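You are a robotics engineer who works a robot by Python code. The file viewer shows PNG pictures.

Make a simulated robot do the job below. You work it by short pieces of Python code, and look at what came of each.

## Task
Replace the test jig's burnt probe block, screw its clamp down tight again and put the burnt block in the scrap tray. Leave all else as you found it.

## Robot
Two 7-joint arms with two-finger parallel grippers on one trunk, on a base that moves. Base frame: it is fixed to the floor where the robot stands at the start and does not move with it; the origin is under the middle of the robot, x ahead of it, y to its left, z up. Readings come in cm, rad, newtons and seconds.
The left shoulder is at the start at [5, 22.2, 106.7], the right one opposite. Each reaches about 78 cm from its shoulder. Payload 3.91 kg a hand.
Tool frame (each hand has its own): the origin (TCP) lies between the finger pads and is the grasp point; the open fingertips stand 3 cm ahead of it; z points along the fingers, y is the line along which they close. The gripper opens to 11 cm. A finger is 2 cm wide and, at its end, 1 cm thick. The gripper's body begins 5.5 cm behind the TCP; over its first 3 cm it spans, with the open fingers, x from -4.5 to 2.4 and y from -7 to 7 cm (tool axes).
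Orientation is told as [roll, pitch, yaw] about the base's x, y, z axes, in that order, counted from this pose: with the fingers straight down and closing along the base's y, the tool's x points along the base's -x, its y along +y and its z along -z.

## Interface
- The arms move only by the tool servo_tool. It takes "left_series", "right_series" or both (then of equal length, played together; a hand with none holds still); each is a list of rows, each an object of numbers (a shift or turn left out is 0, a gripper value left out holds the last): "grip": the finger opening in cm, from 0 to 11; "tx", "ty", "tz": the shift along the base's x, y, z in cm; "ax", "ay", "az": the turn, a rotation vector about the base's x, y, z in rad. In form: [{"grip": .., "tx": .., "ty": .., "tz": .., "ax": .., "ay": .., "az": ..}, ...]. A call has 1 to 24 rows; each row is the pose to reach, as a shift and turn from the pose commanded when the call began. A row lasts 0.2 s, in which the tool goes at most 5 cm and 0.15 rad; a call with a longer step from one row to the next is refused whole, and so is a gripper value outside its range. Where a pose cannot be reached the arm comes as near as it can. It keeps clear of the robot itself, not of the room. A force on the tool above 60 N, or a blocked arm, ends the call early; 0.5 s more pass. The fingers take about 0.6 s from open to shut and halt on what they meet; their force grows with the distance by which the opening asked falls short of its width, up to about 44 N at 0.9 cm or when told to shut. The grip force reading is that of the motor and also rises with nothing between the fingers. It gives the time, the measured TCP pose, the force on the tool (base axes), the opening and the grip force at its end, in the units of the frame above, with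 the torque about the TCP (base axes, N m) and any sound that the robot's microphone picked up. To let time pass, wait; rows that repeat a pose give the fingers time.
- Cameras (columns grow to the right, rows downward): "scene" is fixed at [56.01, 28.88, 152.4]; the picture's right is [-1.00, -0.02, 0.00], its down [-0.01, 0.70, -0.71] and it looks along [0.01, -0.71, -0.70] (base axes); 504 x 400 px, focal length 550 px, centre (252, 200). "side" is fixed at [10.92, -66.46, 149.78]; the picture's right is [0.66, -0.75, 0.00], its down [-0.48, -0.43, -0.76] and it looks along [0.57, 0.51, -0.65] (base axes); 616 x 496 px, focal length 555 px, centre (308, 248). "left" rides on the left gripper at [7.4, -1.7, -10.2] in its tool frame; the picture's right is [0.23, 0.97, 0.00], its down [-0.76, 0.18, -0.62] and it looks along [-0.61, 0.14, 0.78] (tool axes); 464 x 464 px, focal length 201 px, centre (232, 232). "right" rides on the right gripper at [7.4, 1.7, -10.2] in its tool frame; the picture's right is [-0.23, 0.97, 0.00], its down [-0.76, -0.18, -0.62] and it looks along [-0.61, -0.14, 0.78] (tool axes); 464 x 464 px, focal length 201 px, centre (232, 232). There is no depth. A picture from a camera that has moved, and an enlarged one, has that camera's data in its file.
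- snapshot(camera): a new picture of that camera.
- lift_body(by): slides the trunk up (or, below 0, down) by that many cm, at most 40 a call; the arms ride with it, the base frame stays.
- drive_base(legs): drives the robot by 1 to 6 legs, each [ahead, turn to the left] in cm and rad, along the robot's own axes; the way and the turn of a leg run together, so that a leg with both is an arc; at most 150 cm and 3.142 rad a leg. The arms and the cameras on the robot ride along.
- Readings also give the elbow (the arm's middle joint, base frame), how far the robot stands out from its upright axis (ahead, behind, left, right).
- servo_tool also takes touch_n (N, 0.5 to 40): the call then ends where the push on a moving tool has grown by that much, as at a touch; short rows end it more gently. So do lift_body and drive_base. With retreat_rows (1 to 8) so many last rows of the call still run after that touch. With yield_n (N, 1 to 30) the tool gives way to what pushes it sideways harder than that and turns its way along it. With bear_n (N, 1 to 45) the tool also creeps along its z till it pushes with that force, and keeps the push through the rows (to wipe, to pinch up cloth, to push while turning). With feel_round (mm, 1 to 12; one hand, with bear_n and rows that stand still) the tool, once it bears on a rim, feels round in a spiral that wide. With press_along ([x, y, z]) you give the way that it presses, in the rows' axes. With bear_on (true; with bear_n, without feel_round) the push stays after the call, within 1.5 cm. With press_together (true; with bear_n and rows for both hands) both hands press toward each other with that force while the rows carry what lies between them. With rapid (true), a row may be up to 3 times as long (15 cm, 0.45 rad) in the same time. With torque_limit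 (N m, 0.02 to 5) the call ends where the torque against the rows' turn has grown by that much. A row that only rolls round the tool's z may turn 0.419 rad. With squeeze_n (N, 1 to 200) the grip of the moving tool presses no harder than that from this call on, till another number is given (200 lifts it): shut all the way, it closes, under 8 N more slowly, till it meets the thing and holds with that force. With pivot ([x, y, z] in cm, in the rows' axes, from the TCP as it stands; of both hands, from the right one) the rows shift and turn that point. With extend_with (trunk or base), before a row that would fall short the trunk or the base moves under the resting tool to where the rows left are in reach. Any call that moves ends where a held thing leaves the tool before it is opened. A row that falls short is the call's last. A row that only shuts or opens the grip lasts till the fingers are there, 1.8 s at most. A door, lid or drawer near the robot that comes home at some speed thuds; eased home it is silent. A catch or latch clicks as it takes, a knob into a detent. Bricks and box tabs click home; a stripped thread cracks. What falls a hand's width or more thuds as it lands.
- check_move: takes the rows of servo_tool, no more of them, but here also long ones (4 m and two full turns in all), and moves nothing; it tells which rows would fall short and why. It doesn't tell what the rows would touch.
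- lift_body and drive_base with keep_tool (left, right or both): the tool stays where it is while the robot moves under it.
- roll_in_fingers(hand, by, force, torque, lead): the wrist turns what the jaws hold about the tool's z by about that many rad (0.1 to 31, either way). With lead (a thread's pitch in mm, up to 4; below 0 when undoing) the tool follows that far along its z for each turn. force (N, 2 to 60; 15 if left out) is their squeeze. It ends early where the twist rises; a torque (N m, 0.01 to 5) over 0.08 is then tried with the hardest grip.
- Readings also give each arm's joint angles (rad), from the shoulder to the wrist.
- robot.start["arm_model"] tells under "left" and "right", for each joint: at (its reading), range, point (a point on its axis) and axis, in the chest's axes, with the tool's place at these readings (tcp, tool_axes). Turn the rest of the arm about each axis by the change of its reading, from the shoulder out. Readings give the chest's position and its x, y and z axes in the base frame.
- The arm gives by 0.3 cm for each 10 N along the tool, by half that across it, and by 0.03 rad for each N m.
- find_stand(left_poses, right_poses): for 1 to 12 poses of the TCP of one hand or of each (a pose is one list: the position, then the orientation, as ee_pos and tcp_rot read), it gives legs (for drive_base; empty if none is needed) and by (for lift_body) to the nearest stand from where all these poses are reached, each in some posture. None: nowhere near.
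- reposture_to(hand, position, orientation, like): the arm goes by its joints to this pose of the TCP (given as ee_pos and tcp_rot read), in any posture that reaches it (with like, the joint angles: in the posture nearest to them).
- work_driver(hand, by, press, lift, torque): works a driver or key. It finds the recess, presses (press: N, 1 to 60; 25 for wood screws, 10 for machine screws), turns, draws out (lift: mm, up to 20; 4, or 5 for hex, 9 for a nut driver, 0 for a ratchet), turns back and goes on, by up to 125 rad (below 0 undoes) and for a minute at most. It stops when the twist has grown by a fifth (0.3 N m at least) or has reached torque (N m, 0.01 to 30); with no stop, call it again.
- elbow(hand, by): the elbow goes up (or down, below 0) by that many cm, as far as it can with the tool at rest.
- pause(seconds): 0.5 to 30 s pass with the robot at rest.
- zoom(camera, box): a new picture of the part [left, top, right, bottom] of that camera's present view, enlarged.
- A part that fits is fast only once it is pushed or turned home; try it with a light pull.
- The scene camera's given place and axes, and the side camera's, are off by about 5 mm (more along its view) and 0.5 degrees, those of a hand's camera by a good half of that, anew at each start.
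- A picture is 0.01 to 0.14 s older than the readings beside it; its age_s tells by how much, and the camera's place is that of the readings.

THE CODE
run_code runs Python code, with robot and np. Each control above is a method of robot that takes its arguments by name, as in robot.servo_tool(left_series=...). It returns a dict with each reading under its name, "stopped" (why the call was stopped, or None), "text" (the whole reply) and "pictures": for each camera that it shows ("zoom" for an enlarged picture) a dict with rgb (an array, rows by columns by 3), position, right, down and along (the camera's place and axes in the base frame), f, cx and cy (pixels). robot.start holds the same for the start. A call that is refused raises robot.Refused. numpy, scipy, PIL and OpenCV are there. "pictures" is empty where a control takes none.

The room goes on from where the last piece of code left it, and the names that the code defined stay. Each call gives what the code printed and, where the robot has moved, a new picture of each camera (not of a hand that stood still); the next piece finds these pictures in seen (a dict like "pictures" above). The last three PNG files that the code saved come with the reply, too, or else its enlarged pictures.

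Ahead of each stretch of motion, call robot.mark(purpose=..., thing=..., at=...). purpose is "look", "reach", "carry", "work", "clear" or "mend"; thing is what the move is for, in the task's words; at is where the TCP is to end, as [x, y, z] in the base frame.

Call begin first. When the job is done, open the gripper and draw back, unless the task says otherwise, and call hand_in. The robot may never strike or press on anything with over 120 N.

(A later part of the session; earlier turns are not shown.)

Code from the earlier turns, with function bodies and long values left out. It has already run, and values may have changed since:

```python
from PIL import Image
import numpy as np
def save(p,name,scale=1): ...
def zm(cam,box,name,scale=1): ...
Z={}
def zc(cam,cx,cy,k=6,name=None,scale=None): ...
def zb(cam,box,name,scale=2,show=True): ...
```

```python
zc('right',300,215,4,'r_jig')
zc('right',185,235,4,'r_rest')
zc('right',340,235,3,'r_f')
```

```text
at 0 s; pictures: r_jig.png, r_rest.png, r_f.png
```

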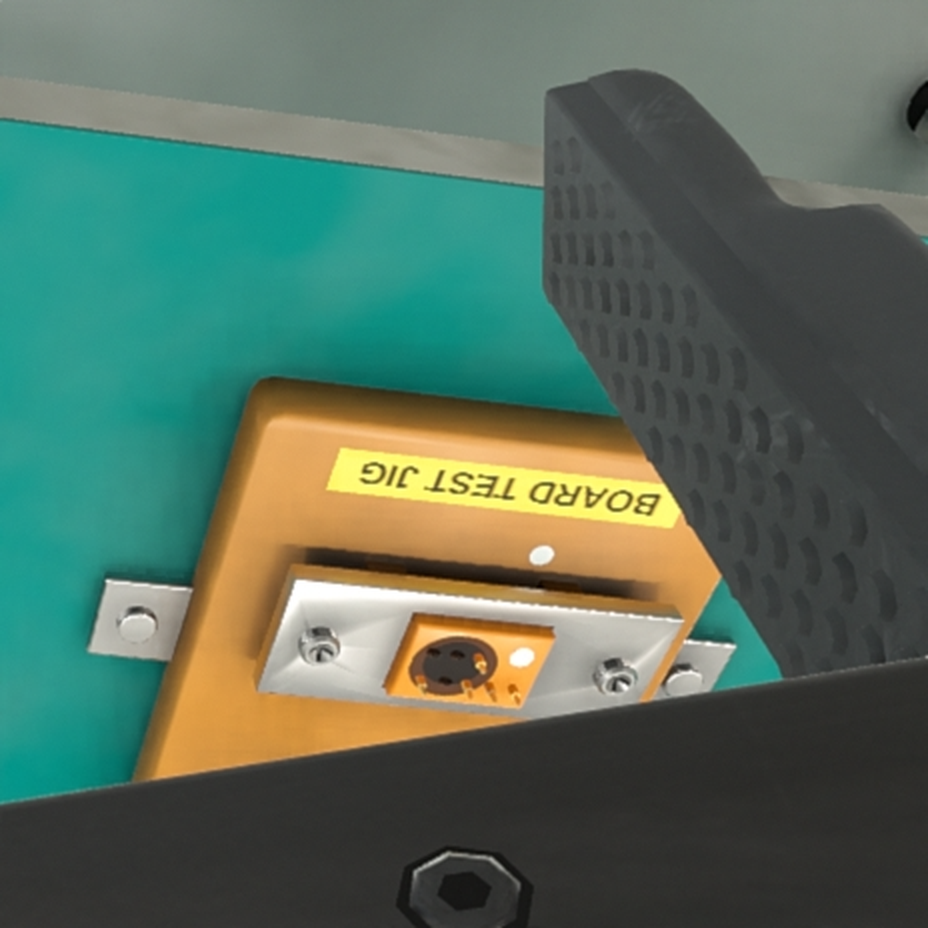

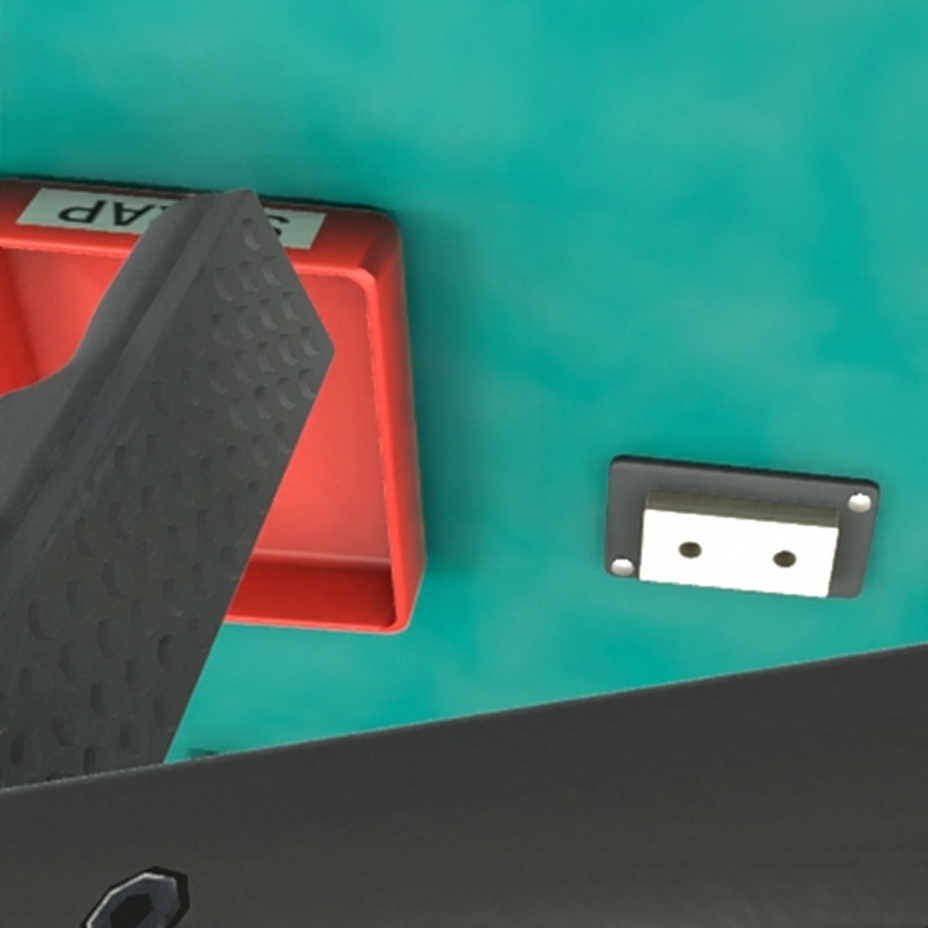

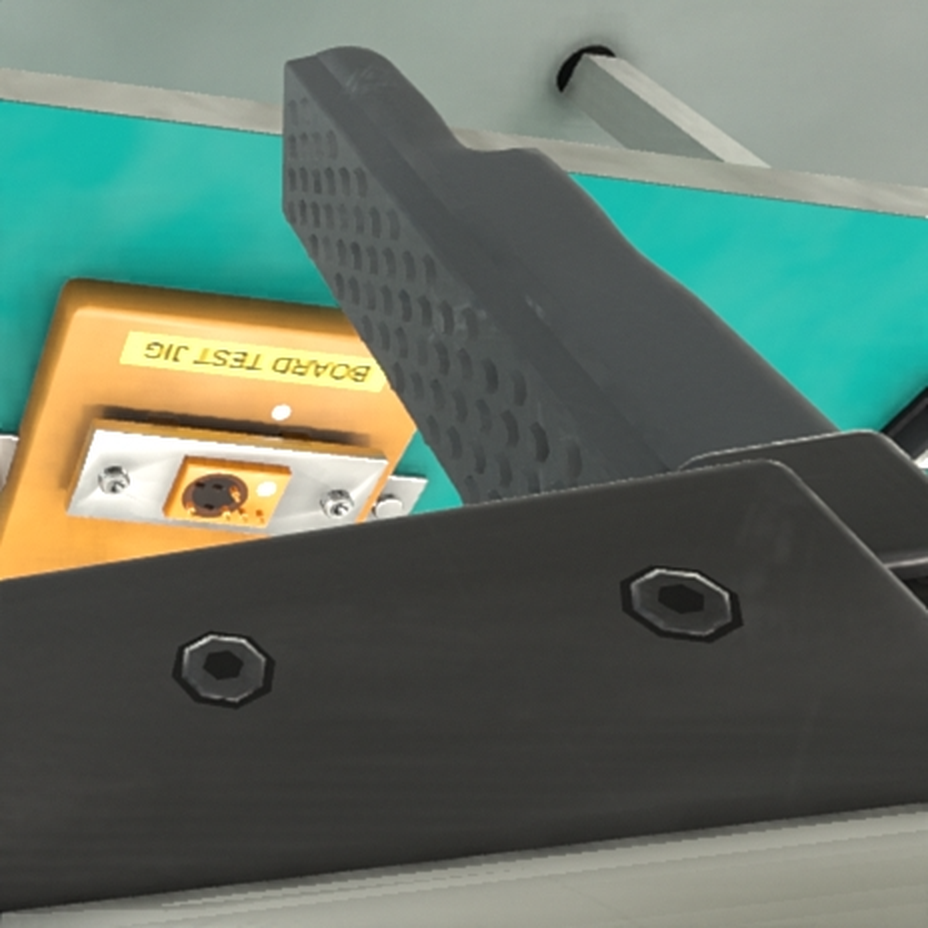

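```python
zc('right',125,255,3,'r_f2')
zc('left',115,235,3,'l_f2')
zc('left',335,260,3,'l_f')
```

```text
at 0 s; pictures: r_f2.png, l_f2.png, l_f.png
```

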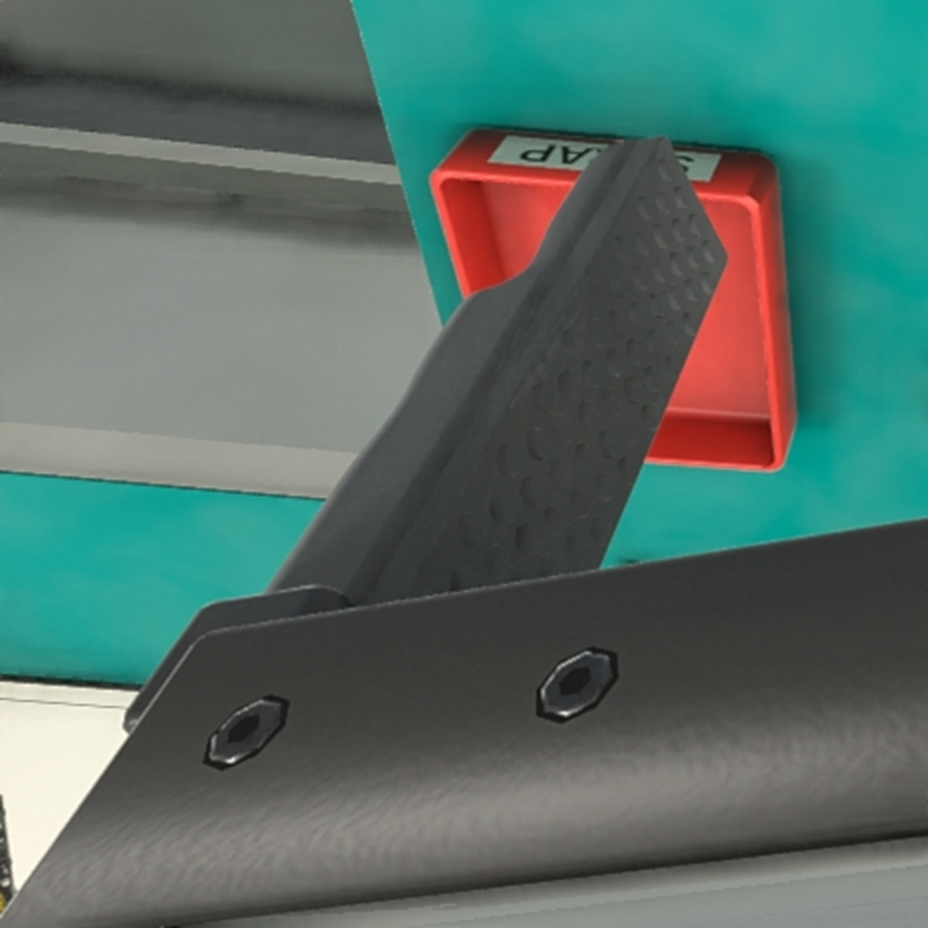

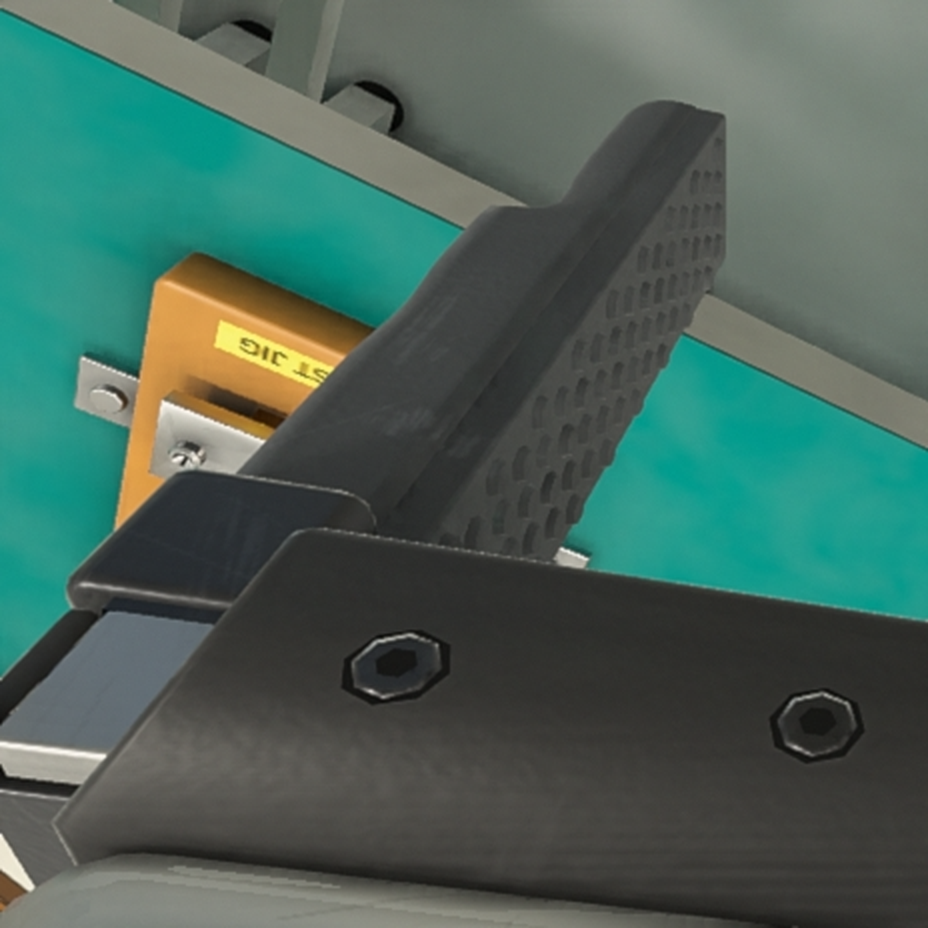

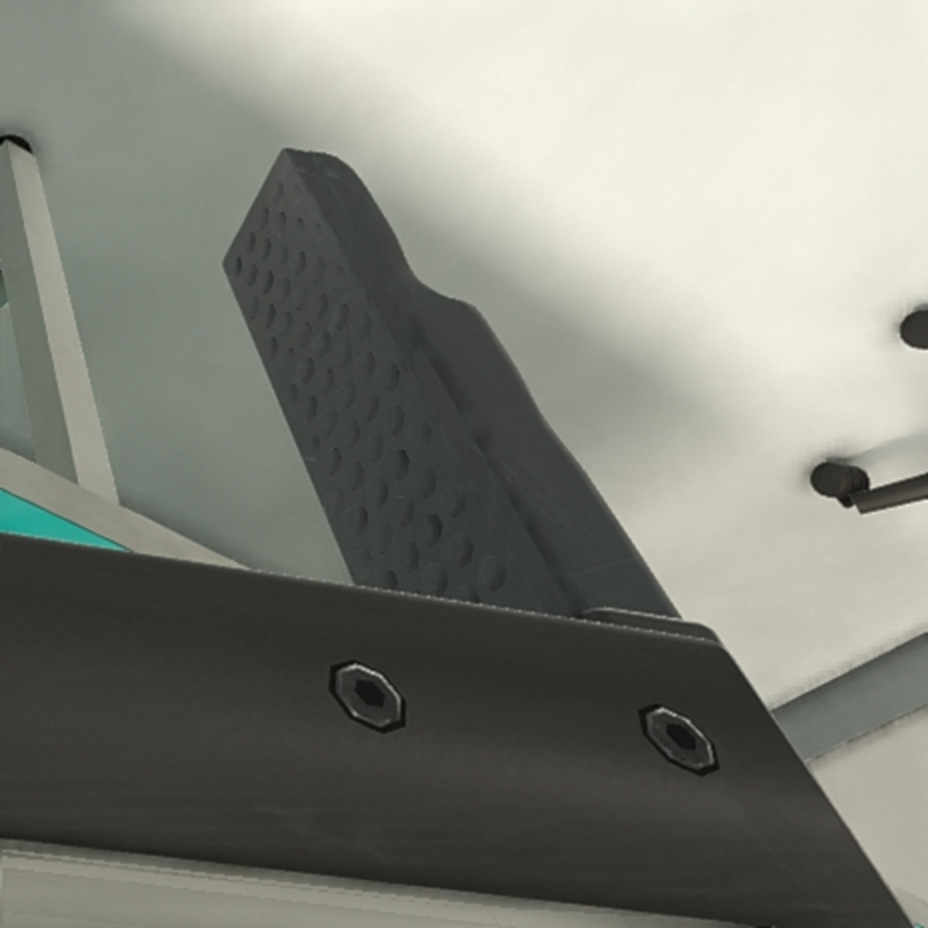

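```python
zb('scene',[404,320,504,400],'c_lf')
zc('scene',288,185,5,'c_tray')
zc('scene',195,278,6,'c_jig2')
```

```text
at 0 s; pictures: c_lf.png, c_tray.png, c_jig2.png
```

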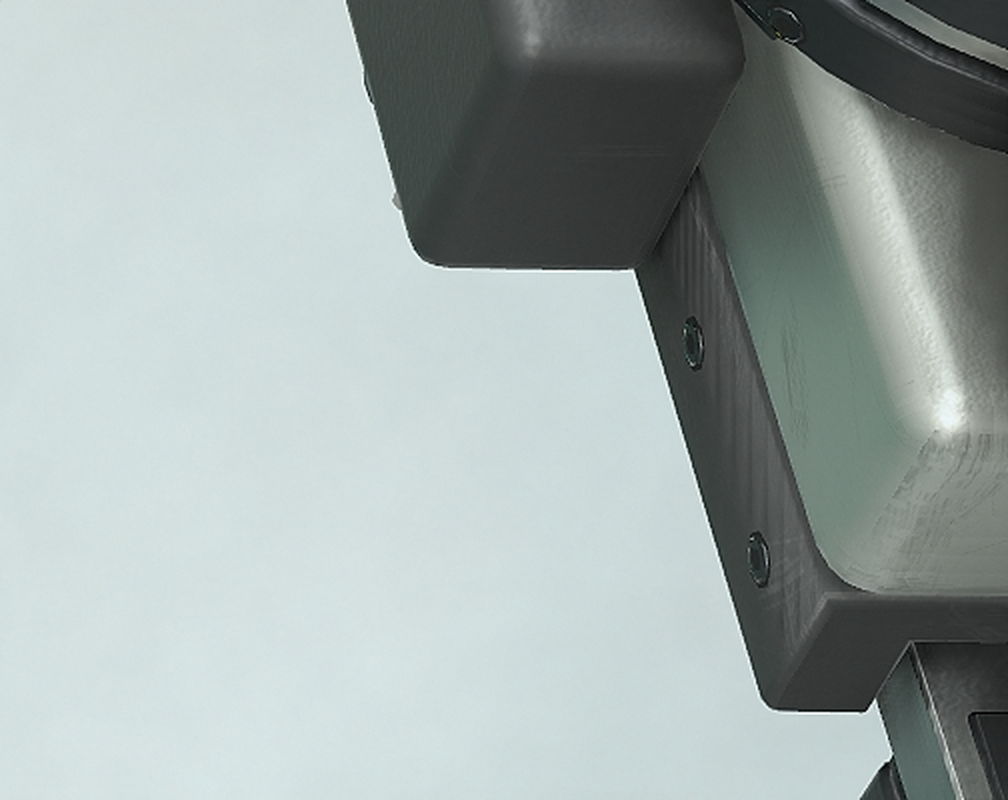

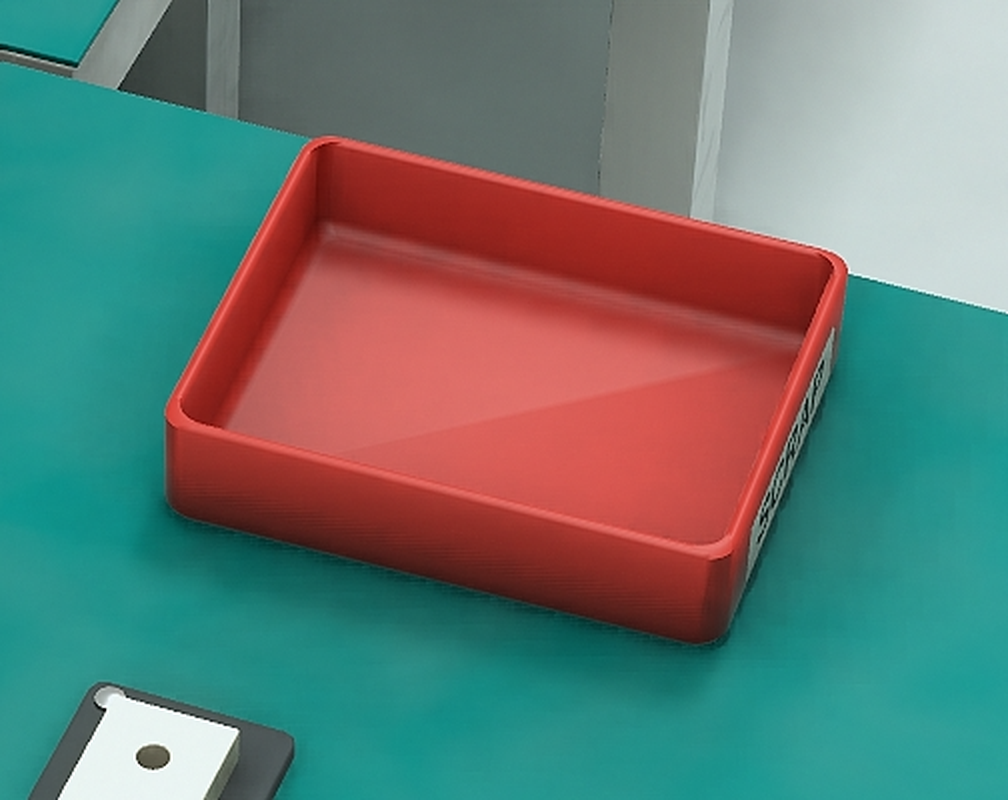

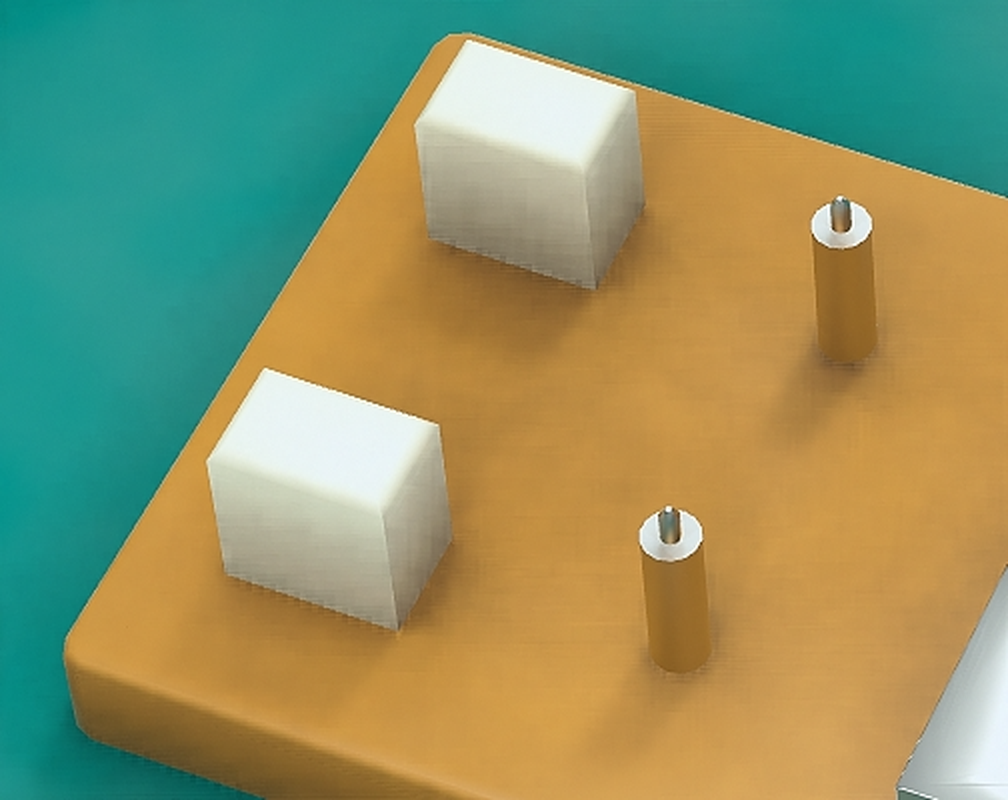

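```python
from scipy.spatial.transform import Rotation as Rot
from scipy.optimize import least_squares
np.set_printoptions(precision=3,suppress=True,linewidth=160)
R0=np.diag([-1.,1,-1])
def rpy2R(r): return Rot.from_euler('xyz',r).as_matrix()@R0
def R2rpy(R): return Rot.from_matrix(R@R0.T).as_euler('xyz')
def rv(v): return Rot.from_rotvec(v).as_matrix()
ST=[]
def addstate(r):
    s={}
    for h in('left','right'):
        if h+'_ee_pos' in r: s[h]=(np.array(r[h+'_ee_pos'],float),rpy2R(r[h+'_tcp_rot']),float(r[h+'_finger_gap']))
        else: s[h]=ST[-1][h]
    ST.append(s); return len(ST)-1
addstate(robot.start)
for n in Z: Z[n]['st']=0
CAMT={}
for h in('left','right'):
    p=robot.start['pictures'][h]; P,R,_=ST[0][h]
    C=np.array([p['right'],p['down'],p['along']]).T
    CAMT[h]=(R.T@(p['position']-P),R.T@C); print(h,CAMT[h])
OBS=[]
def ob(n,s=1.5,**k):
    for key,uv in k.items(): OBS.append((n,key,np.array(uv,float),s))
ob('c_jig',A=(367,583),B=(568,171),dotj=(583,586),doto=(478,441),tabm=(521,64),cl_mf=(477,100),cl_mn=(711,172),cl_pn=(463,708),cl_pf=(215,624),pinm=(160,65),lab_mf=(808,294),lab_mn=(888,319),lab_pf=(596,774))
ob('s_jig',A=(425,333),B=(654,655),dotj=(360,565),doto=(470,454),tabm=(909,912),tabp=(448,272),cl_pf=(502,272),cl_mf=(799,683),cl_mn=(579,769),pinm=(982,443),pinp=(795,205),lab_mf=(456,853),lab_mn=(383,883),wb1=(1118,28),wb2=(971,82),wb3=(1173,92))
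ob('c_jig2',pinm=(841,225),pinp=(671,536),wb1=(207,461),wb2=(383,511),wb3=(266,368))
ob('r_jig',A=(618,682),B=(320,651),dotj=(541,555),doto=(522,657),tabm=(137,628),tabp=(684,683),cl_mn=(296,579),cl_mf=(257,691),cl_pn=(684,619),lab_mn=(340,448),lab_mf=(327,489),lab_pf=(673,528))
ob('l_f2',B=(185,457),tabm=(106,402),cl_mn=(163,400),cl_mf=(149,470),lab_mn=(220,320),lab_mf=(213,348))
ob('c_rest',H1=(515,417),H2=(574,306),rv1=(568,557),rv2=(522,236),r_pf=(410,450),r_pn=(560,495),r_mn=(678,274),r_mf=(531,233))
ob('s_rest',H1=(743,458),H2=(844,590),rv1=(573,443),rv2=(1013,675),r_pn=(617,429),r_pf=(772,362),r_mf=(974,622),r_mn=(817,695))
ob('r_rest',H1=(785,559),H2=(690,549),rv1=(860,502),rv2=(623,567),r_mn=(644,508),r_pn=(837,528),r_pf=(829,597),r_mf=(640,579))
ob('c_blk',dotn=(425,287),n_mf=(369,260),n_mn=(551,212),n_pn=(596,440),n_pf=(415,488),n_fl=(618,530),n_bot=(622,559))
ob('s_blk',dotn=(690,456),n_mf=(741,448),n_mn=(685,527),n_pn=(500,475),n_pf=(558,398),n_fl=(467,513),n_bot=(469,547))
ob('c_drv',4,d_hole=(208,555),d_bnd=(838,146),d_tip=(883,113))
ob('s_drv',4,d_hole=(350,116),d_bnd=(611,680),d_tip=(640,736))
ob('c_tray',6,t_pf=(175,412),t_pn=(722,552),t_mn=(840,258),t_mf=(320,140))
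ob('s_tray',6,t_pf=(555,104),t_pn=(140,320),t_mn=(388,678),t_mf=(828,420))
# hand marks: H_<hand>_<kind>_<sx><sy>
ob('c_rf',H_right_fs_mp=(510,306),H_right_fs_pp=(597,307),H_right_bo_mp=(360,80))
ob('c_rf',3,H_right_pad_mm=(246,132))
ob('s_rf',H_right_fs_pm=(736,441),H_right_fs_mm=(807,383),H_right_bi_pm=(307,223),H_right_bo_pm=(439,317))
ob('s_rf',3,H_right_pad_pp=(33,374),H_right_pad_mp=(148,291))
ob('s_lf',H_left_fs_pm=(686,456),H_left_fs_mm=(761,417),H_left_bo_pp=(78,83),H_left_bi_pp=(153,138),H_left_bi_pm=(342,282),H_left_bo_pm=(423,344))
ob('s_lf',3,H_left_pad_pp=(347,545),H_left_pad_mp=(464,487))
ob('c_lf',H_left_bi_mp=(693,343),H_left_bo_mp=(759,559))
ob('r_f',3,H_right_bi_pp=(223,667),H_right_bo_pp=(681,602))
ob('r_f2',3,H_right_bi_pm=(576,682),H_right_bo_pm=(244,730))
ob('r_jig',4,H_right_pad_pp=(546,91),H_right_pad_mp=(543,288))
ob('r_rest',4,H_right_pad_pm=(253,188),H_right_pad_mm=(335,349))
ob('l_f2',3,H_left_bo_pm=(396,665),H_left_bi_pm=(817,723),H_left_pad_pm=(724,114),H_left_pad_mm=(725,259))
ob('l_f',3,H_left_bi_pp=(369,695),H_left_bo_pp=(680,738),H_left_pad_pp=(285,148),H_left_pad_mp=(222,263))
GEO=dict(padx=(0.92,0.1),pady=(0,0.03),padz=(3,0.1),fsx=(0.5,0.3),fsy=(1.7,1),fsz=(-4,2),bx=(2,1),bi=(2.5,2),bo=(4.5,2),bz=(-6,2))
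def handpt(key,g,gap):
    _,h,k,s=key.split('_'); sx=1 if s[0]=='p' else -1; sy=1 if s[1]=='p' else -1
    if k=='pad': return h,np.array([sx*g['padx'],sy*(gap[h]/2+g['pady']),g['padz']])
    if k=='fs': return h,np.array([sx*g['fsx'],sy*(gap[h]/2+g['fsy']),g['fsz']])
    return h,np.array([sx*g['bx'],sy*g[k],g['bz']])
CORR={c:np.zeros(6) for c in('scene','side','left','right')}
SC={}
G={k:v[0] for k,v in GEO.items()}
W={}
def hpose(st,h,SCx=None):
    SCx=SC if SCx is None else SCx
    P,R,_=ST[st][h]; d=SCx.get((st,h))
    if d is None: return P,R
    return P+d[:3],rv(d[3:])@R
def campose(p,CO=None,SCx=None):
    CO=CORR if CO is None else CO; c=p['cam']; d=CO[c]
    if c in('scene','side'):
        C=np.array([p['right'],p['down'],p['along']]).T
        return p['position']+C@d[:3],C@rv(d[3:])
    P,R=hpose(p['st'],c,SCx); t,C=CAMT[c]
    return P+R@(t+C@d[:3]),R@C@rv(d[3:])
def proj(p,X,cp=None):
    if isinstance(p,str): p=Z[p]
    o,C=campose(p) if cp is None else cp
    q=(np.asarray(X)-o)@C
    return np.stack([p['cx']+p['f']*q[...,0]/q[...,2],p['cy']+p['f']*q[...,1]/q[...,2]],-1)*p['scale']
def ray(n,uv):
    p=Z[n]; o,C=campose(p); d=C@np.array([(uv[0]/p['scale']-p['cx'])/p['f'],(uv[1]/p['scale']-p['cy'])/p['f'],1]); return o,d/np.linalg.norm(d)
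def tri(*a):
    M=np.zeros((3,3));b=np.zeros(3);rs=[ray(n,uv) for n,uv in a]
    for o,d in rs: Q=np.eye(3)-np.outer(d,d);M+=Q;b+=Q@o
    X=np.linalg.solve(M,b); return X,[round(float(np.linalg.norm(np.cross(X-o,d))),3) for o,d in rs]
def onz(n,uv,z):
    o,d=ray(n,uv); return o+d*(z-o[2])/d[2]
LEVEL=[['A','B'],['cl_mf','cl_mn','cl_pn','cl_pf'],['dotj','lab_mf','lab_mn','lab_pf'],['H1','H2','r_pf','r_pn','r_mn','r_mf'],['pinm','pinp'],['tabm','tabp']]
def BA(verbose=True):
    global G
    keys=sorted({k for _,k,_,_ in OBS if not k.startswith('H_')})
    keys=[k for k in keys if sum(1 for o in OBS if o[1]==k)>1]
    for k in keys:
        if k not in W: W[k]=tri(*[(n,uv) for n,kk,uv,_ in OBS if kk==k])[0]
    obs=[o for o in OBS if o[1] in keys or o[1].startswith('H_')]
    sk=sorted({(Z[n]['st'],Z[n]['cam']) for n,_,_,_ in obs if Z[n]['cam'] in('left','right')}|{(Z[n]['st'],k.split('_')[1]) for n,k,_,_ in obs if k.startswith('H_')})
    cams=list(CORR); gk=list(GEO)
    x0=np.concatenate([CORR[c] for c in cams]+[SC.get(s,np.zeros(6)) for s in sk]+[[G[k] for k in gk]]+[W[k] for k in keys])
    def un(x):
        i=0;CO={};S={}
        for c in cams: CO[c]=x[i:i+6];i+=6
        for s in sk: S[s]=x[i:i+6];i+=6
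        g=dict(zip(gk,x[i:i+len(gk)]));i+=len(gk)
        return CO,S,g,dict(zip(keys,x[i:].reshape(-1,3)))
    names={o[0] for o in obs}
    def f(x):
        CO,S,g,w=un(x); cp={n:campose(Z[n],CO,S) for n in names}; hp={s:hpose(s[0],s[1],S) for s in sk}; r=[]
        for n,k,uv,s in obs:
            if k.startswith('H_'):
                st=Z[n]['st']; h,t=handpt(k,g,{hh:ST[st][hh][2] for hh in('left','right')}); P,R=hp[(st,h)]; X=P+R@t
            else: X=w[k]
            r.append((proj(Z[n],X,cp[n])-uv)/s)
        for c in cams:
            m=1 if c in('scene','side') else .6
            r.append(CO[c]/(m*np.array([.4,.4,.8,.007,.007,.007])))
        for s in sk: r.append(S[s]/np.array([.04]*3+[.001]*3))
        r.append([(g[k]-GEO[k][0])/GEO[k][1] for k in gk])
        for L in LEVEL:
            z=np.array([w[k][2] for k in L]); r.append((z-z.mean())/.01)
        return np.concatenate(r)
    s=least_squares(f,x0,loss='soft_l1',x_scale='jac',max_nfev=30)
    CO,S,g,w=un(s.x); CORR.update(CO);SC.update(S);G=g;W.update(w)
    rr=s.fun[:2*len(obs)].reshape(-1,2)
    print('rms',np.sqrt((rr**2).mean()),[(o[0],o[1],(e*o[3]).round(1)) for o,e in zip(obs,rr) if np.abs(e).max()>2])
    if verbose:
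        for c in cams: print(c,CORR[c][:3],np.degrees(CORR[c][3:]))
        print({k:round(float(v),3) for k,v in G.items()})
        cov=np.linalg.inv(s.jac.T@s.jac); sd=un(np.sqrt(np.diag(cov)))[3]
        for k in (keys if verbose is True else verbose): print(k,W[k],sd[k])
BA()
```

```text
left (array([  7.352,  -1.722, -10.219]), array([[ 0.226, -0.763, -0.605],
       [ 0.974,  0.178,  0.14 ],
       [ 0.001, -0.621,  0.784]]))
right (array([  7.427,   1.695, -10.25 ]), array([[-0.229, -0.762, -0.605],
       [ 0.973, -0.18 , -0.142],
       [-0.   , -0.622,  0.783]]))
rms 0.430090153754663 [('r_rest', 'r_pf', array([-3.8, -0.8]))]
scene [0.29  0.382 0.59 ] [ 0.385  0.035 -0.098]
side [-0.046  0.162 -0.221] [ 0.093 -0.062  0.089]
left [-0.059 -0.088 -0.4  ] [0.18  0.079 0.301]
right [-0.03   0.256  0.13 ] [-0.374  0.018 -0.251]
{'padx': 0.957, 'pady': 0.057, 'padz': 2.983, 'fsx': 0.548, 'fsy': 1.595, 'fsz': -4.837, 'bx': 2.32, 'bi': 2.505, 'bo': 4.568, 'bz': -6.404}
A [ 58.089 -18.555  83.311] [0.073 0.058 0.127]
B [ 55.656 -25.074  83.309] [0.07  0.062 0.127]
H1 [ 57.386 -36.154  81.041] [0.079 0.079 0.137]
H2 [ 56.553 -38.395  81.041] [0.079 0.083 0.137]
cl_mf [ 56.877 -26.586  82.889] [0.073 0.064 0.128]
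cl_mn [ 53.777 -25.418  82.892] [0.068 0.06  0.127]
cl_pf [ 59.993 -18.218  82.891] [0.078 0.06  0.128]
cl_pn [ 56.866 -17.035  82.891] [0.072 0.057 0.128]
d_bnd [ 62.65  -53.926  80.709] [0.122 0.147 0.186]
d_hole [ 72.933 -39.831  83.104] [0.126 0.132 0.18 ]
d_tip [ 61.825 -55.194  80.502] [0.122 0.148 0.188]
dotj [ 55.394 -19.776  81.607] [0.072 0.059 0.128]
dotn [ 70.761 -12.223  81.763] [0.099 0.068 0.144]
doto [ 56.748 -20.693  83.368] [0.071 0.058 0.127]
lab_mf [ 52.451 -24.408  81.615] [0.067 0.058 0.128]
lab_mn [ 51.418 -24.033  81.613] [0.066 0.057 0.128]
lab_pf [ 55.218 -16.943  81.615] [0.072 0.057 0.128]
n_bot [68.275 -9.688 80.024] [0.096 0.066 0.145]
n_fl [68.251 -9.678 80.737] [0.095 0.066 0.144]
n_mf [ 71.509 -12.627  81.675] [0.1   0.069 0.145]
n_mn [ 69.415 -13.286  81.736] [0.096 0.068 0.143]
n_pf [70.499 -9.635 81.705] [0.099 0.068 0.145]
n_pn [ 68.464 -10.268  81.739] [0.095 0.066 0.142]
pinm [ 61.077 -26.23   83.973] [0.078 0.067 0.13 ]
pinp [ 62.957 -21.192  83.97 ] [0.082 0.065 0.13 ]
r_mf [ 57.232 -39.915  81.04 ] [0.081 0.086 0.137]
r_mn [ 55.018 -39.105  81.039] [0.076 0.083 0.137]
r_pf [ 58.9   -35.471  81.041] [0.082 0.08  0.137]
r_pn [ 56.692 -34.641  81.039] [0.078 0.076 0.137]
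rv1 [ 56.572 -34.039  80.368] [0.078 0.075 0.138]
rv2 [ 57.366 -40.503  80.346] [0.083 0.088 0.143]
t_mf [ 53.552 -53.743  82.451] [0.128 0.149 0.201]
t_mn [ 43.625 -50.393  82.461] [0.11  0.134 0.194]
t_pf [ 56.23  -45.734  82.536] [0.127 0.144 0.197]
t_pn [ 46.398 -42.334  82.482] [0.116 0.135 0.192]
tabm [ 56.317 -29.052  80.619] [0.075 0.068 0.135]
tabp [ 61.162 -15.97   80.619] [0.09  0.068 0.136]
wb1 [ 68.944 -22.267  83.944] [0.093 0.071 0.137]
wb2 [ 66.593 -21.457  84.017] [0.09  0.07  0.136]
wb3 [ 68.367 -23.751  83.965] [0.092 0.072 0.137]
at 0 s; pictures: none, as the robot has not moved
```

```python
import cv2
from PIL import ImageDraw
def notgreen(p):
    im=cv2.GaussianBlur(np.asarray(p['rgb']).astype(np.float32),(0,0),0.7)
    return (im[...,0]+8)/(im[...,1]+8)
from scipy.ndimage import map_coordinates
def edges(n,P0,d,ss,thr=0.62,rmax=2.4):
    p=Z[n]; m=notgreen(p); o,C=campose(p); out=[]
    for s in ss:
        X=P0+s*d; nrm=np.cross(d,X-o); nrm/=np.linalg.norm(nrm)
        e=[]
        for sg in(1,-1):
            t=np.arange(0,rmax,0.005); uv=proj(p,X+sg*t[:,None]*nrm)/p['scale']-0.5
            v=map_coordinates(m,[uv[:,1],uv[:,0]],order=1,mode='nearest'); i=np.argmax(v<thr); e.append(t[i])
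        out.append((s,(e[0]-e[1])/2,(e[0]+e[1]),nrm))
    return out
T0=W['d_tip'].copy(); d0=np.array([72.9,-39.85,81.7])-T0; d0/=np.linalg.norm(d0)
for it in range(3):
    A=[];b=[]
    for n in('c_drv','s_drv'):
        for s,c,w,nrm in edges(n,T0,d0,[2,3,4,5,6,7,8,12,13,14,15,16,17,18]):
            A.append(np.r_[nrm,s*nrm]);b.append(c)
    x=np.linalg.lstsq(np.array(A),np.array(b),rcond=1e-3)[0]; T0=T0+x[:3]; d0=d0+x[3:]; d0/=np.linalg.norm(d0)
print(T0,d0,np.degrees(np.arctan2(d0[1],d0[0])),np.degrees(np.arcsin(d0[2])))
ss=np.arange(-0.5,21.6,0.5)
for a,b in zip(edges('c_drv',T0,d0,ss),edges('s_drv',T0,d0,ss)): print(a[0],round(a[1],2),round(a[2],2),'|',round(b[1],2),round(b[2],2))
print(a[3],b[3])
def overlay(n,pts,lines=(),out=None,r=3,col='magenta'):
    p=Z[n]; im=Image.fromarray(np.asarray(p['rgb']).astype(np.uint8)); im=im.resize((int(im.width*p['scale']),int(im.height*p['scale'])),Image.LANCZOS); D=ImageDraw.Draw(im)
    for X in pts:
        u,v=proj(p,X); D.ellipse([u-r,v-r,u+r,v+r],outline=col)
    for L in lines: D.line([tuple(q) for q in proj(p,np.array(L))],fill=col)
    im.save((out or n)+'.png')
for n in('c_drv','s_drv'): overlay(n,[T0+s*d0 for s in range(0,21)])
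Z['S0']=dict(robot.start['pictures']['side'],cam='side',scale=1,st=0); Z['C0']=dict(robot.start['pictures']['scene'],cam='scene',scale=1,st=0); Z['R0']=dict(robot.start['pictures']['right'],cam='right',scale=1,st=0); Z['L0']=dict(robot.start['pictures']['left'],cam='left',scale=1,st=0)
print('card',onz('C0',(62,302),80),onz('C0',(182,145),80),onz('S0',(388,233),80),onz('S0',(548,387),80))
print('edge',onz('C0',(361,182),80),onz('C0',(284,398),80),onz('S0',(67,38),80))
print('legs',onz('R0',(198,147),0),onz('R0',(361,169),0),onz('L0',(117,122),0),onz('L0',(259,207),0))
```

```text
[ 61.805 -55.192  80.671] [0.58  0.814 0.039] 54.53865932005362 2.2114188442915714
-0.5 0.0 0.0 | 0.0 0.0
0.0 0.0 0.0 | 0.04 0.28
0.5 0.1 0.41 | 0.08 0.48
1.0 0.07 0.46 | 0.05 0.52
1.5 0.04 0.44 | 0.02 0.56
2.0 0.01 0.5 | 0.01 0.54
2.5 0.0 0.49 | -0.01 0.5
3.0 0.0 0.48 | -0.02 0.53
3.5 0.0 0.46 | -0.01 0.52
4.0 0.0 0.44 | -0.0 0.56
4.5 0.0 0.47 | 0.03 0.6
5.0 0.01 0.48 | 0.01 0.56
5.5 -0.01 0.48 | 0.02 0.6
6.0 -0.01 0.48 | -0.02 0.5
6.5 -0.02 0.46 | -0.01 0.53
7.0 -0.02 0.46 | -0.02 0.52
7.5 -0.03 0.46 | 0.01 0.62
8.0 -0.03 0.46 | 0.04 0.66
8.5 -0.04 0.46 | -0.03 0.54
9.0 -0.03 0.5 | -0.02 0.55
9.5 -0.05 0.48 | -0.02 0.55
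10.0 0.04 1.95 | -0.01 1.68
10.5 0.03 2.62 | 0.01 2.6
11.0 0.01 2.81 | 0.0 2.84
11.5 0.01 2.7 | 0.01 2.77
12.0 0.02 2.6 | 0.02 2.66
12.5 0.01 2.64 | 0.01 2.69
13.0 0.03 2.8 | 0.02 2.74
13.5 0.03 2.98 | 0.01 2.9
14.0 0.02 3.14 | 0.0 3.09
14.5 0.0 3.24 | 0.0 3.24
15.0 0.0 3.3 | -0.01 3.3
15.5 -0.0 3.36 | -0.0 3.4
16.0 0.0 3.33 | -0.01 3.3
16.5 -0.01 3.38 | 0.0 3.42
17.0 -0.02 3.36 | -0.01 3.35
17.5 -0.01 3.43 | -0.0 3.4
18.0 -0.02 3.36 | -0.01 3.36
18.5 -0.02 3.43 | -0.01 3.38
19.0 -0.03 3.46 | -0.04 3.42
19.5 -0.04 3.4 | -0.02 3.48
20.0 -0.06 2.98 | -0.02 3.36
20.5 0.04 1.71 | -0.03 2.84
21.0 0.0 0.0 | -0.03 1.75
21.5 0.0 0.0 | 0.0 0.0
[-0.627  0.476 -0.616] [-0.72   0.534 -0.444]
card [ 86.235 -21.26   80.   ] [ 71.649 -60.805  80.   ] [ 86.778 -20.788  80.   ] [ 72.142 -60.292  80.   ]
edge [ 35.826 -50.058  80.   ] [51.812 -6.11  80.   ] [102.824 128.69   80.   ]
legs [ 57.363 -53.293   0.   ] [89.219 32.435  0.   ] [ 57.595 -52.007   0.   ] [88.635 31.423  0.   ]
at 0 s; pictures: c_drv.png, s_drv.png
```

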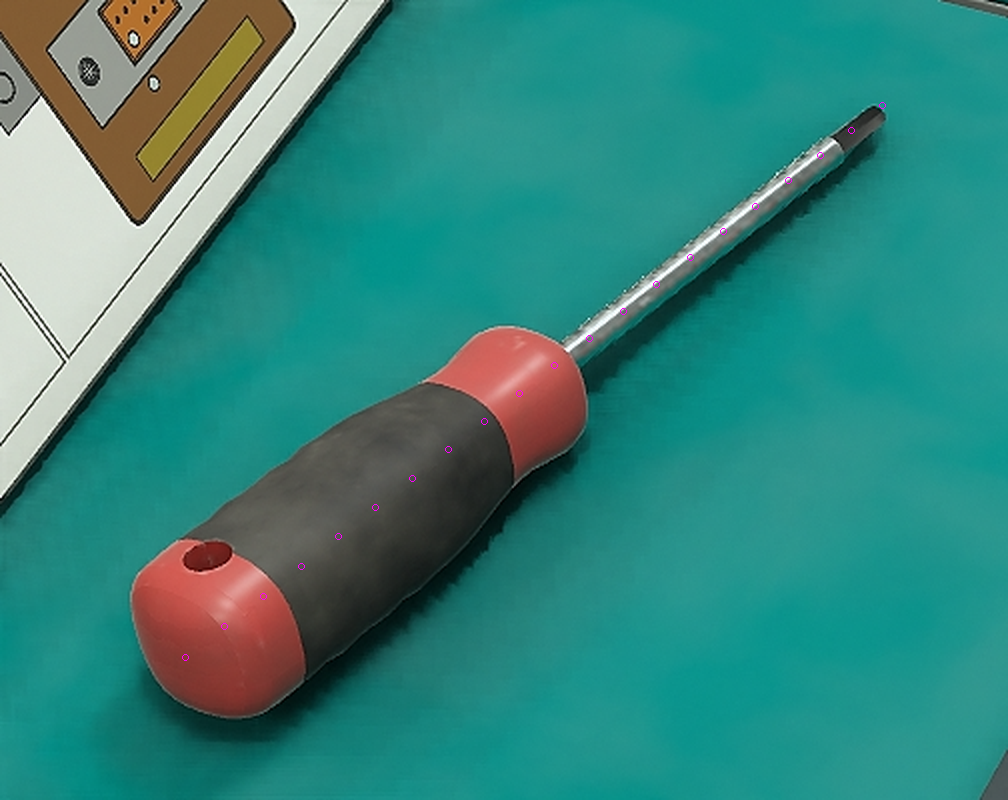

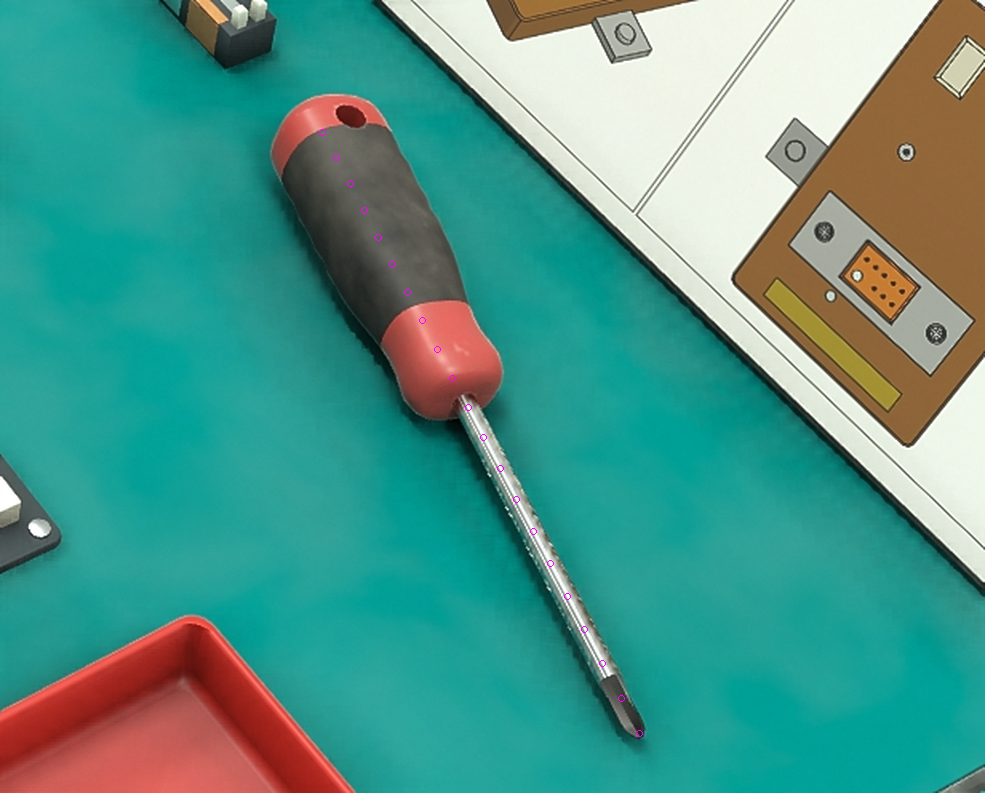

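```python
AM=robot.start['arm_model']
def fk(h,q,chest,head):
    m=AM[h]; R=rv([0,0,head]); t=np.array(chest,float); pts=[];axs=[]
    for i in range(7):
        p=np.array(m['point'][i]);a=np.array(m['axis'][i]); pts.append(R@p+t);axs.append(R@a)
        Q=rv(a*(q[i]-m['at'][i])); t=t+R@(p-Q@p); R=R@Q
    return R@np.array(m['tcp'])+t,R@np.array(m['tool_axes']).T,np.array(pts),np.array(axs)
def ik(h,q,P,Rt,chest,head,it=40):
    q=np.array(q,float); rg=np.array(AM[h]['range'])
    for _ in range(it):
        p,R,pts,axs=fk(h,q,chest,head); e=np.r_[(P-p)/30,Rot.from_matrix(Rt@R.T).as_rotvec()]
        if np.linalg.norm(e)<1e-4: break
        J=np.vstack([np.cross(axs,p-pts).T/30,axs.T]); q=np.clip(q+J.T@np.linalg.solve(J@J.T+1e-3*np.eye(6),e),rg[:,0]+.02,rg[:,1]-.02)
    return q,np.linalg.norm(e),pts[3]
def Y(deg): return rpy2R([0,0,np.radians(deg)])
def sim(h,q,way,chest,head):
    p,R,_,_=fk(h,q,chest,head)
    for nm,P,Rt in way:
        P=np.array(P,float); w=Rot.from_matrix(Rt@R.T).as_rotvec(); worst=0
        for s in np.linspace(0,1,25)[1:]:
            q,e,el=ik(h,q,p+s*(P-p),rv(s*w)@R,chest,head); worst=max(worst,e)
        print(h,nm,q.round(2),'err',round(worst,3),'elbow',el.round(0)); p,R=P,Rt
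    return q
DT0,Dd0=T0.copy(),d0.copy()
hd=np.array([d0[0],d0[1],0]);hd/=np.linalg.norm(hd)
Rpick=np.array([d0,np.cross([0,0,-1.],hd),np.cross(d0,np.cross([0,0,-1.],hd))]).T
Rhand=np.array([[0,0,1.],Rpick[:,1],np.cross([0,0,1.],Rpick[:,1])]).T
print(Rpick,R2rpy(Rpick),Rhand)
for L,a in[(20,-0.2),(22,-0.25)]:
    b=np.array([-0.52+L*np.sin(a)/a,0.17+L*(1-np.cos(a))/a]); ch=[b[0]+.5,b[1]-.3,106.8]; print(ch)
    sim('right',robot.start['right_joint angles'],[('pick',[68.8,-45.4,83.3],Rpick),('up',[66,-40,95],Rpick),('hand',[57,-20.3,99],Rhand),('back',[50,-36,99],Rhand),('A',[58,-18.5,86.5],Y(-110)),('H',[57,-37,84.5],Y(-110)),('tray',[50,-48,84],Y(-110)),('blk',[70,-11.4,83.5],Y(-72)),('jig',[57,-22,85],Y(-110)),('blk',[70,-11.4,83.5],Y(-252))],ch,a)
    sim('left',robot.start['left_joint angles'],[('over',[58,-18.5,112],Y(54.5)),('A',[58,-18.5,100],Y(54.5)),('B',[55.7,-25,100],Y(54.5)),('wait',[48,0,106],Y(54.5))],ch,a)
```

```text
[[ 0.58   0.815  0.022]
 [ 0.814 -0.58   0.031]
 [ 0.039  0.    -0.999]] [ 0.     0.039 -2.19 ] [[ 0.     0.815  0.58 ]
 [ 0.    -0.58   0.815]
 [ 1.     0.    -0.   ]]
[np.float64(19.846933079506123), np.float64(-2.1233422158758373), 106.8]
right pick [-1.13  2.55  0.56  1.07 -0.79  1.07 -1.  ] err 0.183 elbow [ 40. -45. 116.]
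right up [-0.92  2.54  0.68  1.34 -0.9   1.26 -0.76] err 0.159 elbow [ 38. -45. 121.]
right hand [-1.13  1.96  0.76  2.25  1.14  0.43 -2.86] err 0.001 elbow [ 27. -54. 111.]
right back [-0.76  1.25  0.65  2.07 -0.27  0.87 -1.58] err 0.0 elbow [ 10. -52. 100.]
right A [-1.13  2.55  1.08  1.88 -1.32  1.18 -0.14] err 0.231 elbow [ 40. -45. 117.]
right H [-1.11  2.25  0.85  1.84 -1.37  1.17 -0.62] err 0.202 elbow [ 34. -50. 114.]
right tray [-0.97  1.84  0.74  1.88 -1.5   1.29 -0.92] err 0.0 elbow [ 23. -54. 111.]
right blk [-1.13  2.55  1.08  1.45 -1.23  1.13 -0.94] err 0.87 elbow [ 40. -45. 117.]
right jig [-1.13  2.55  0.98  1.92 -1.34  1.12 -0.19] err 0.838 elbow [ 40. -45. 117.]
right blk [-1.13  2.55  1.08  1.45 -1.23  1.13  2.2 ] err 0.87 elbow [ 40. -45. 117.]
left over [ 2.08 -0.12 -1.42  1.03 -1.16  1.89 -0.74] err 0.0 elbow [ 53.   8. 121.]
left A [ 1.88 -0.03 -1.54  1.33 -1.28  1.66 -0.61] err 0.0 elbow [ 56.  10. 116.]
left B [ 1.89 -0.27 -1.54  1.06 -1.27  1.67 -0.64] err 0.0 elbow [ 53.   4. 116.]
left wait [ 2.01  0.54 -1.32  2.12 -0.99  1.76 -0.3 ] err 0.0 elbow [ 55.  27. 119.]
[np.float64(21.75154841439802), np.float64(-2.8657068894632634), 106.8]
right pick [-1.13  2.55  0.63  1.14 -0.86  1.06 -0.93] err 0.188 elbow [ 40. -47. 116.]
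right up [-0.95  2.54  0.78  1.39 -0.96  1.28 -0.7 ] err 0.166 elbow [ 38. -46. 120.]
right hand [-1.13  2.03  0.75  2.28  1.25  0.45 -2.97] err 0.005 elbow [ 28. -54. 112.]
right back [ 0.02  1.91 -0.56  2.11  0.58  0.95 -2.36] err 0.0 elbow [ 16. -54. 116.]
right A [-1.13  2.55  1.12  1.92 -1.34  1.18 -0.09] err 0.301 elbow [ 40. -46. 117.]
right H [-1.12  2.29  0.86  1.88 -1.38  1.15 -0.59] err 0.272 elbow [ 34. -51. 115.]
right tray [-0.98  1.88  0.74  1.93 -1.5   1.27 -0.89] err 0.0 elbow [ 23. -55. 111.]
right blk [-1.13  2.55  1.11  1.51 -1.26  1.13 -0.88] err 0.92 elbow [ 40. -46. 117.]
right jig [-1.13  2.55  1.02  1.96 -1.37  1.12 -0.15] err 0.889 elbow [ 40. -46. 117.]
right blk [-1.13  2.55  1.11  1.51 -1.26  1.13  2.27] err 0.92 elbow [ 40. -46. 117.]
left over [ 2.08 -0.01 -1.42  1.21 -1.12  1.87 -0.61] err 0.0 elbow [ 56.   9. 122.]
left A [ 1.89  0.06 -1.54  1.48 -1.25  1.64 -0.5 ] err 0.0 elbow [ 59.  10. 116.]
left B [ 1.9  -0.18 -1.54  1.24 -1.25  1.65 -0.51] err 0.0 elbow [ 57.   4. 116.]
left wait [ 2.04  0.6  -1.29  2.21 -0.92  1.74 -0.21] err 0.0 elbow [ 58.  26. 119.]
at 0 s; pictures: none, as the robot has not moved
```

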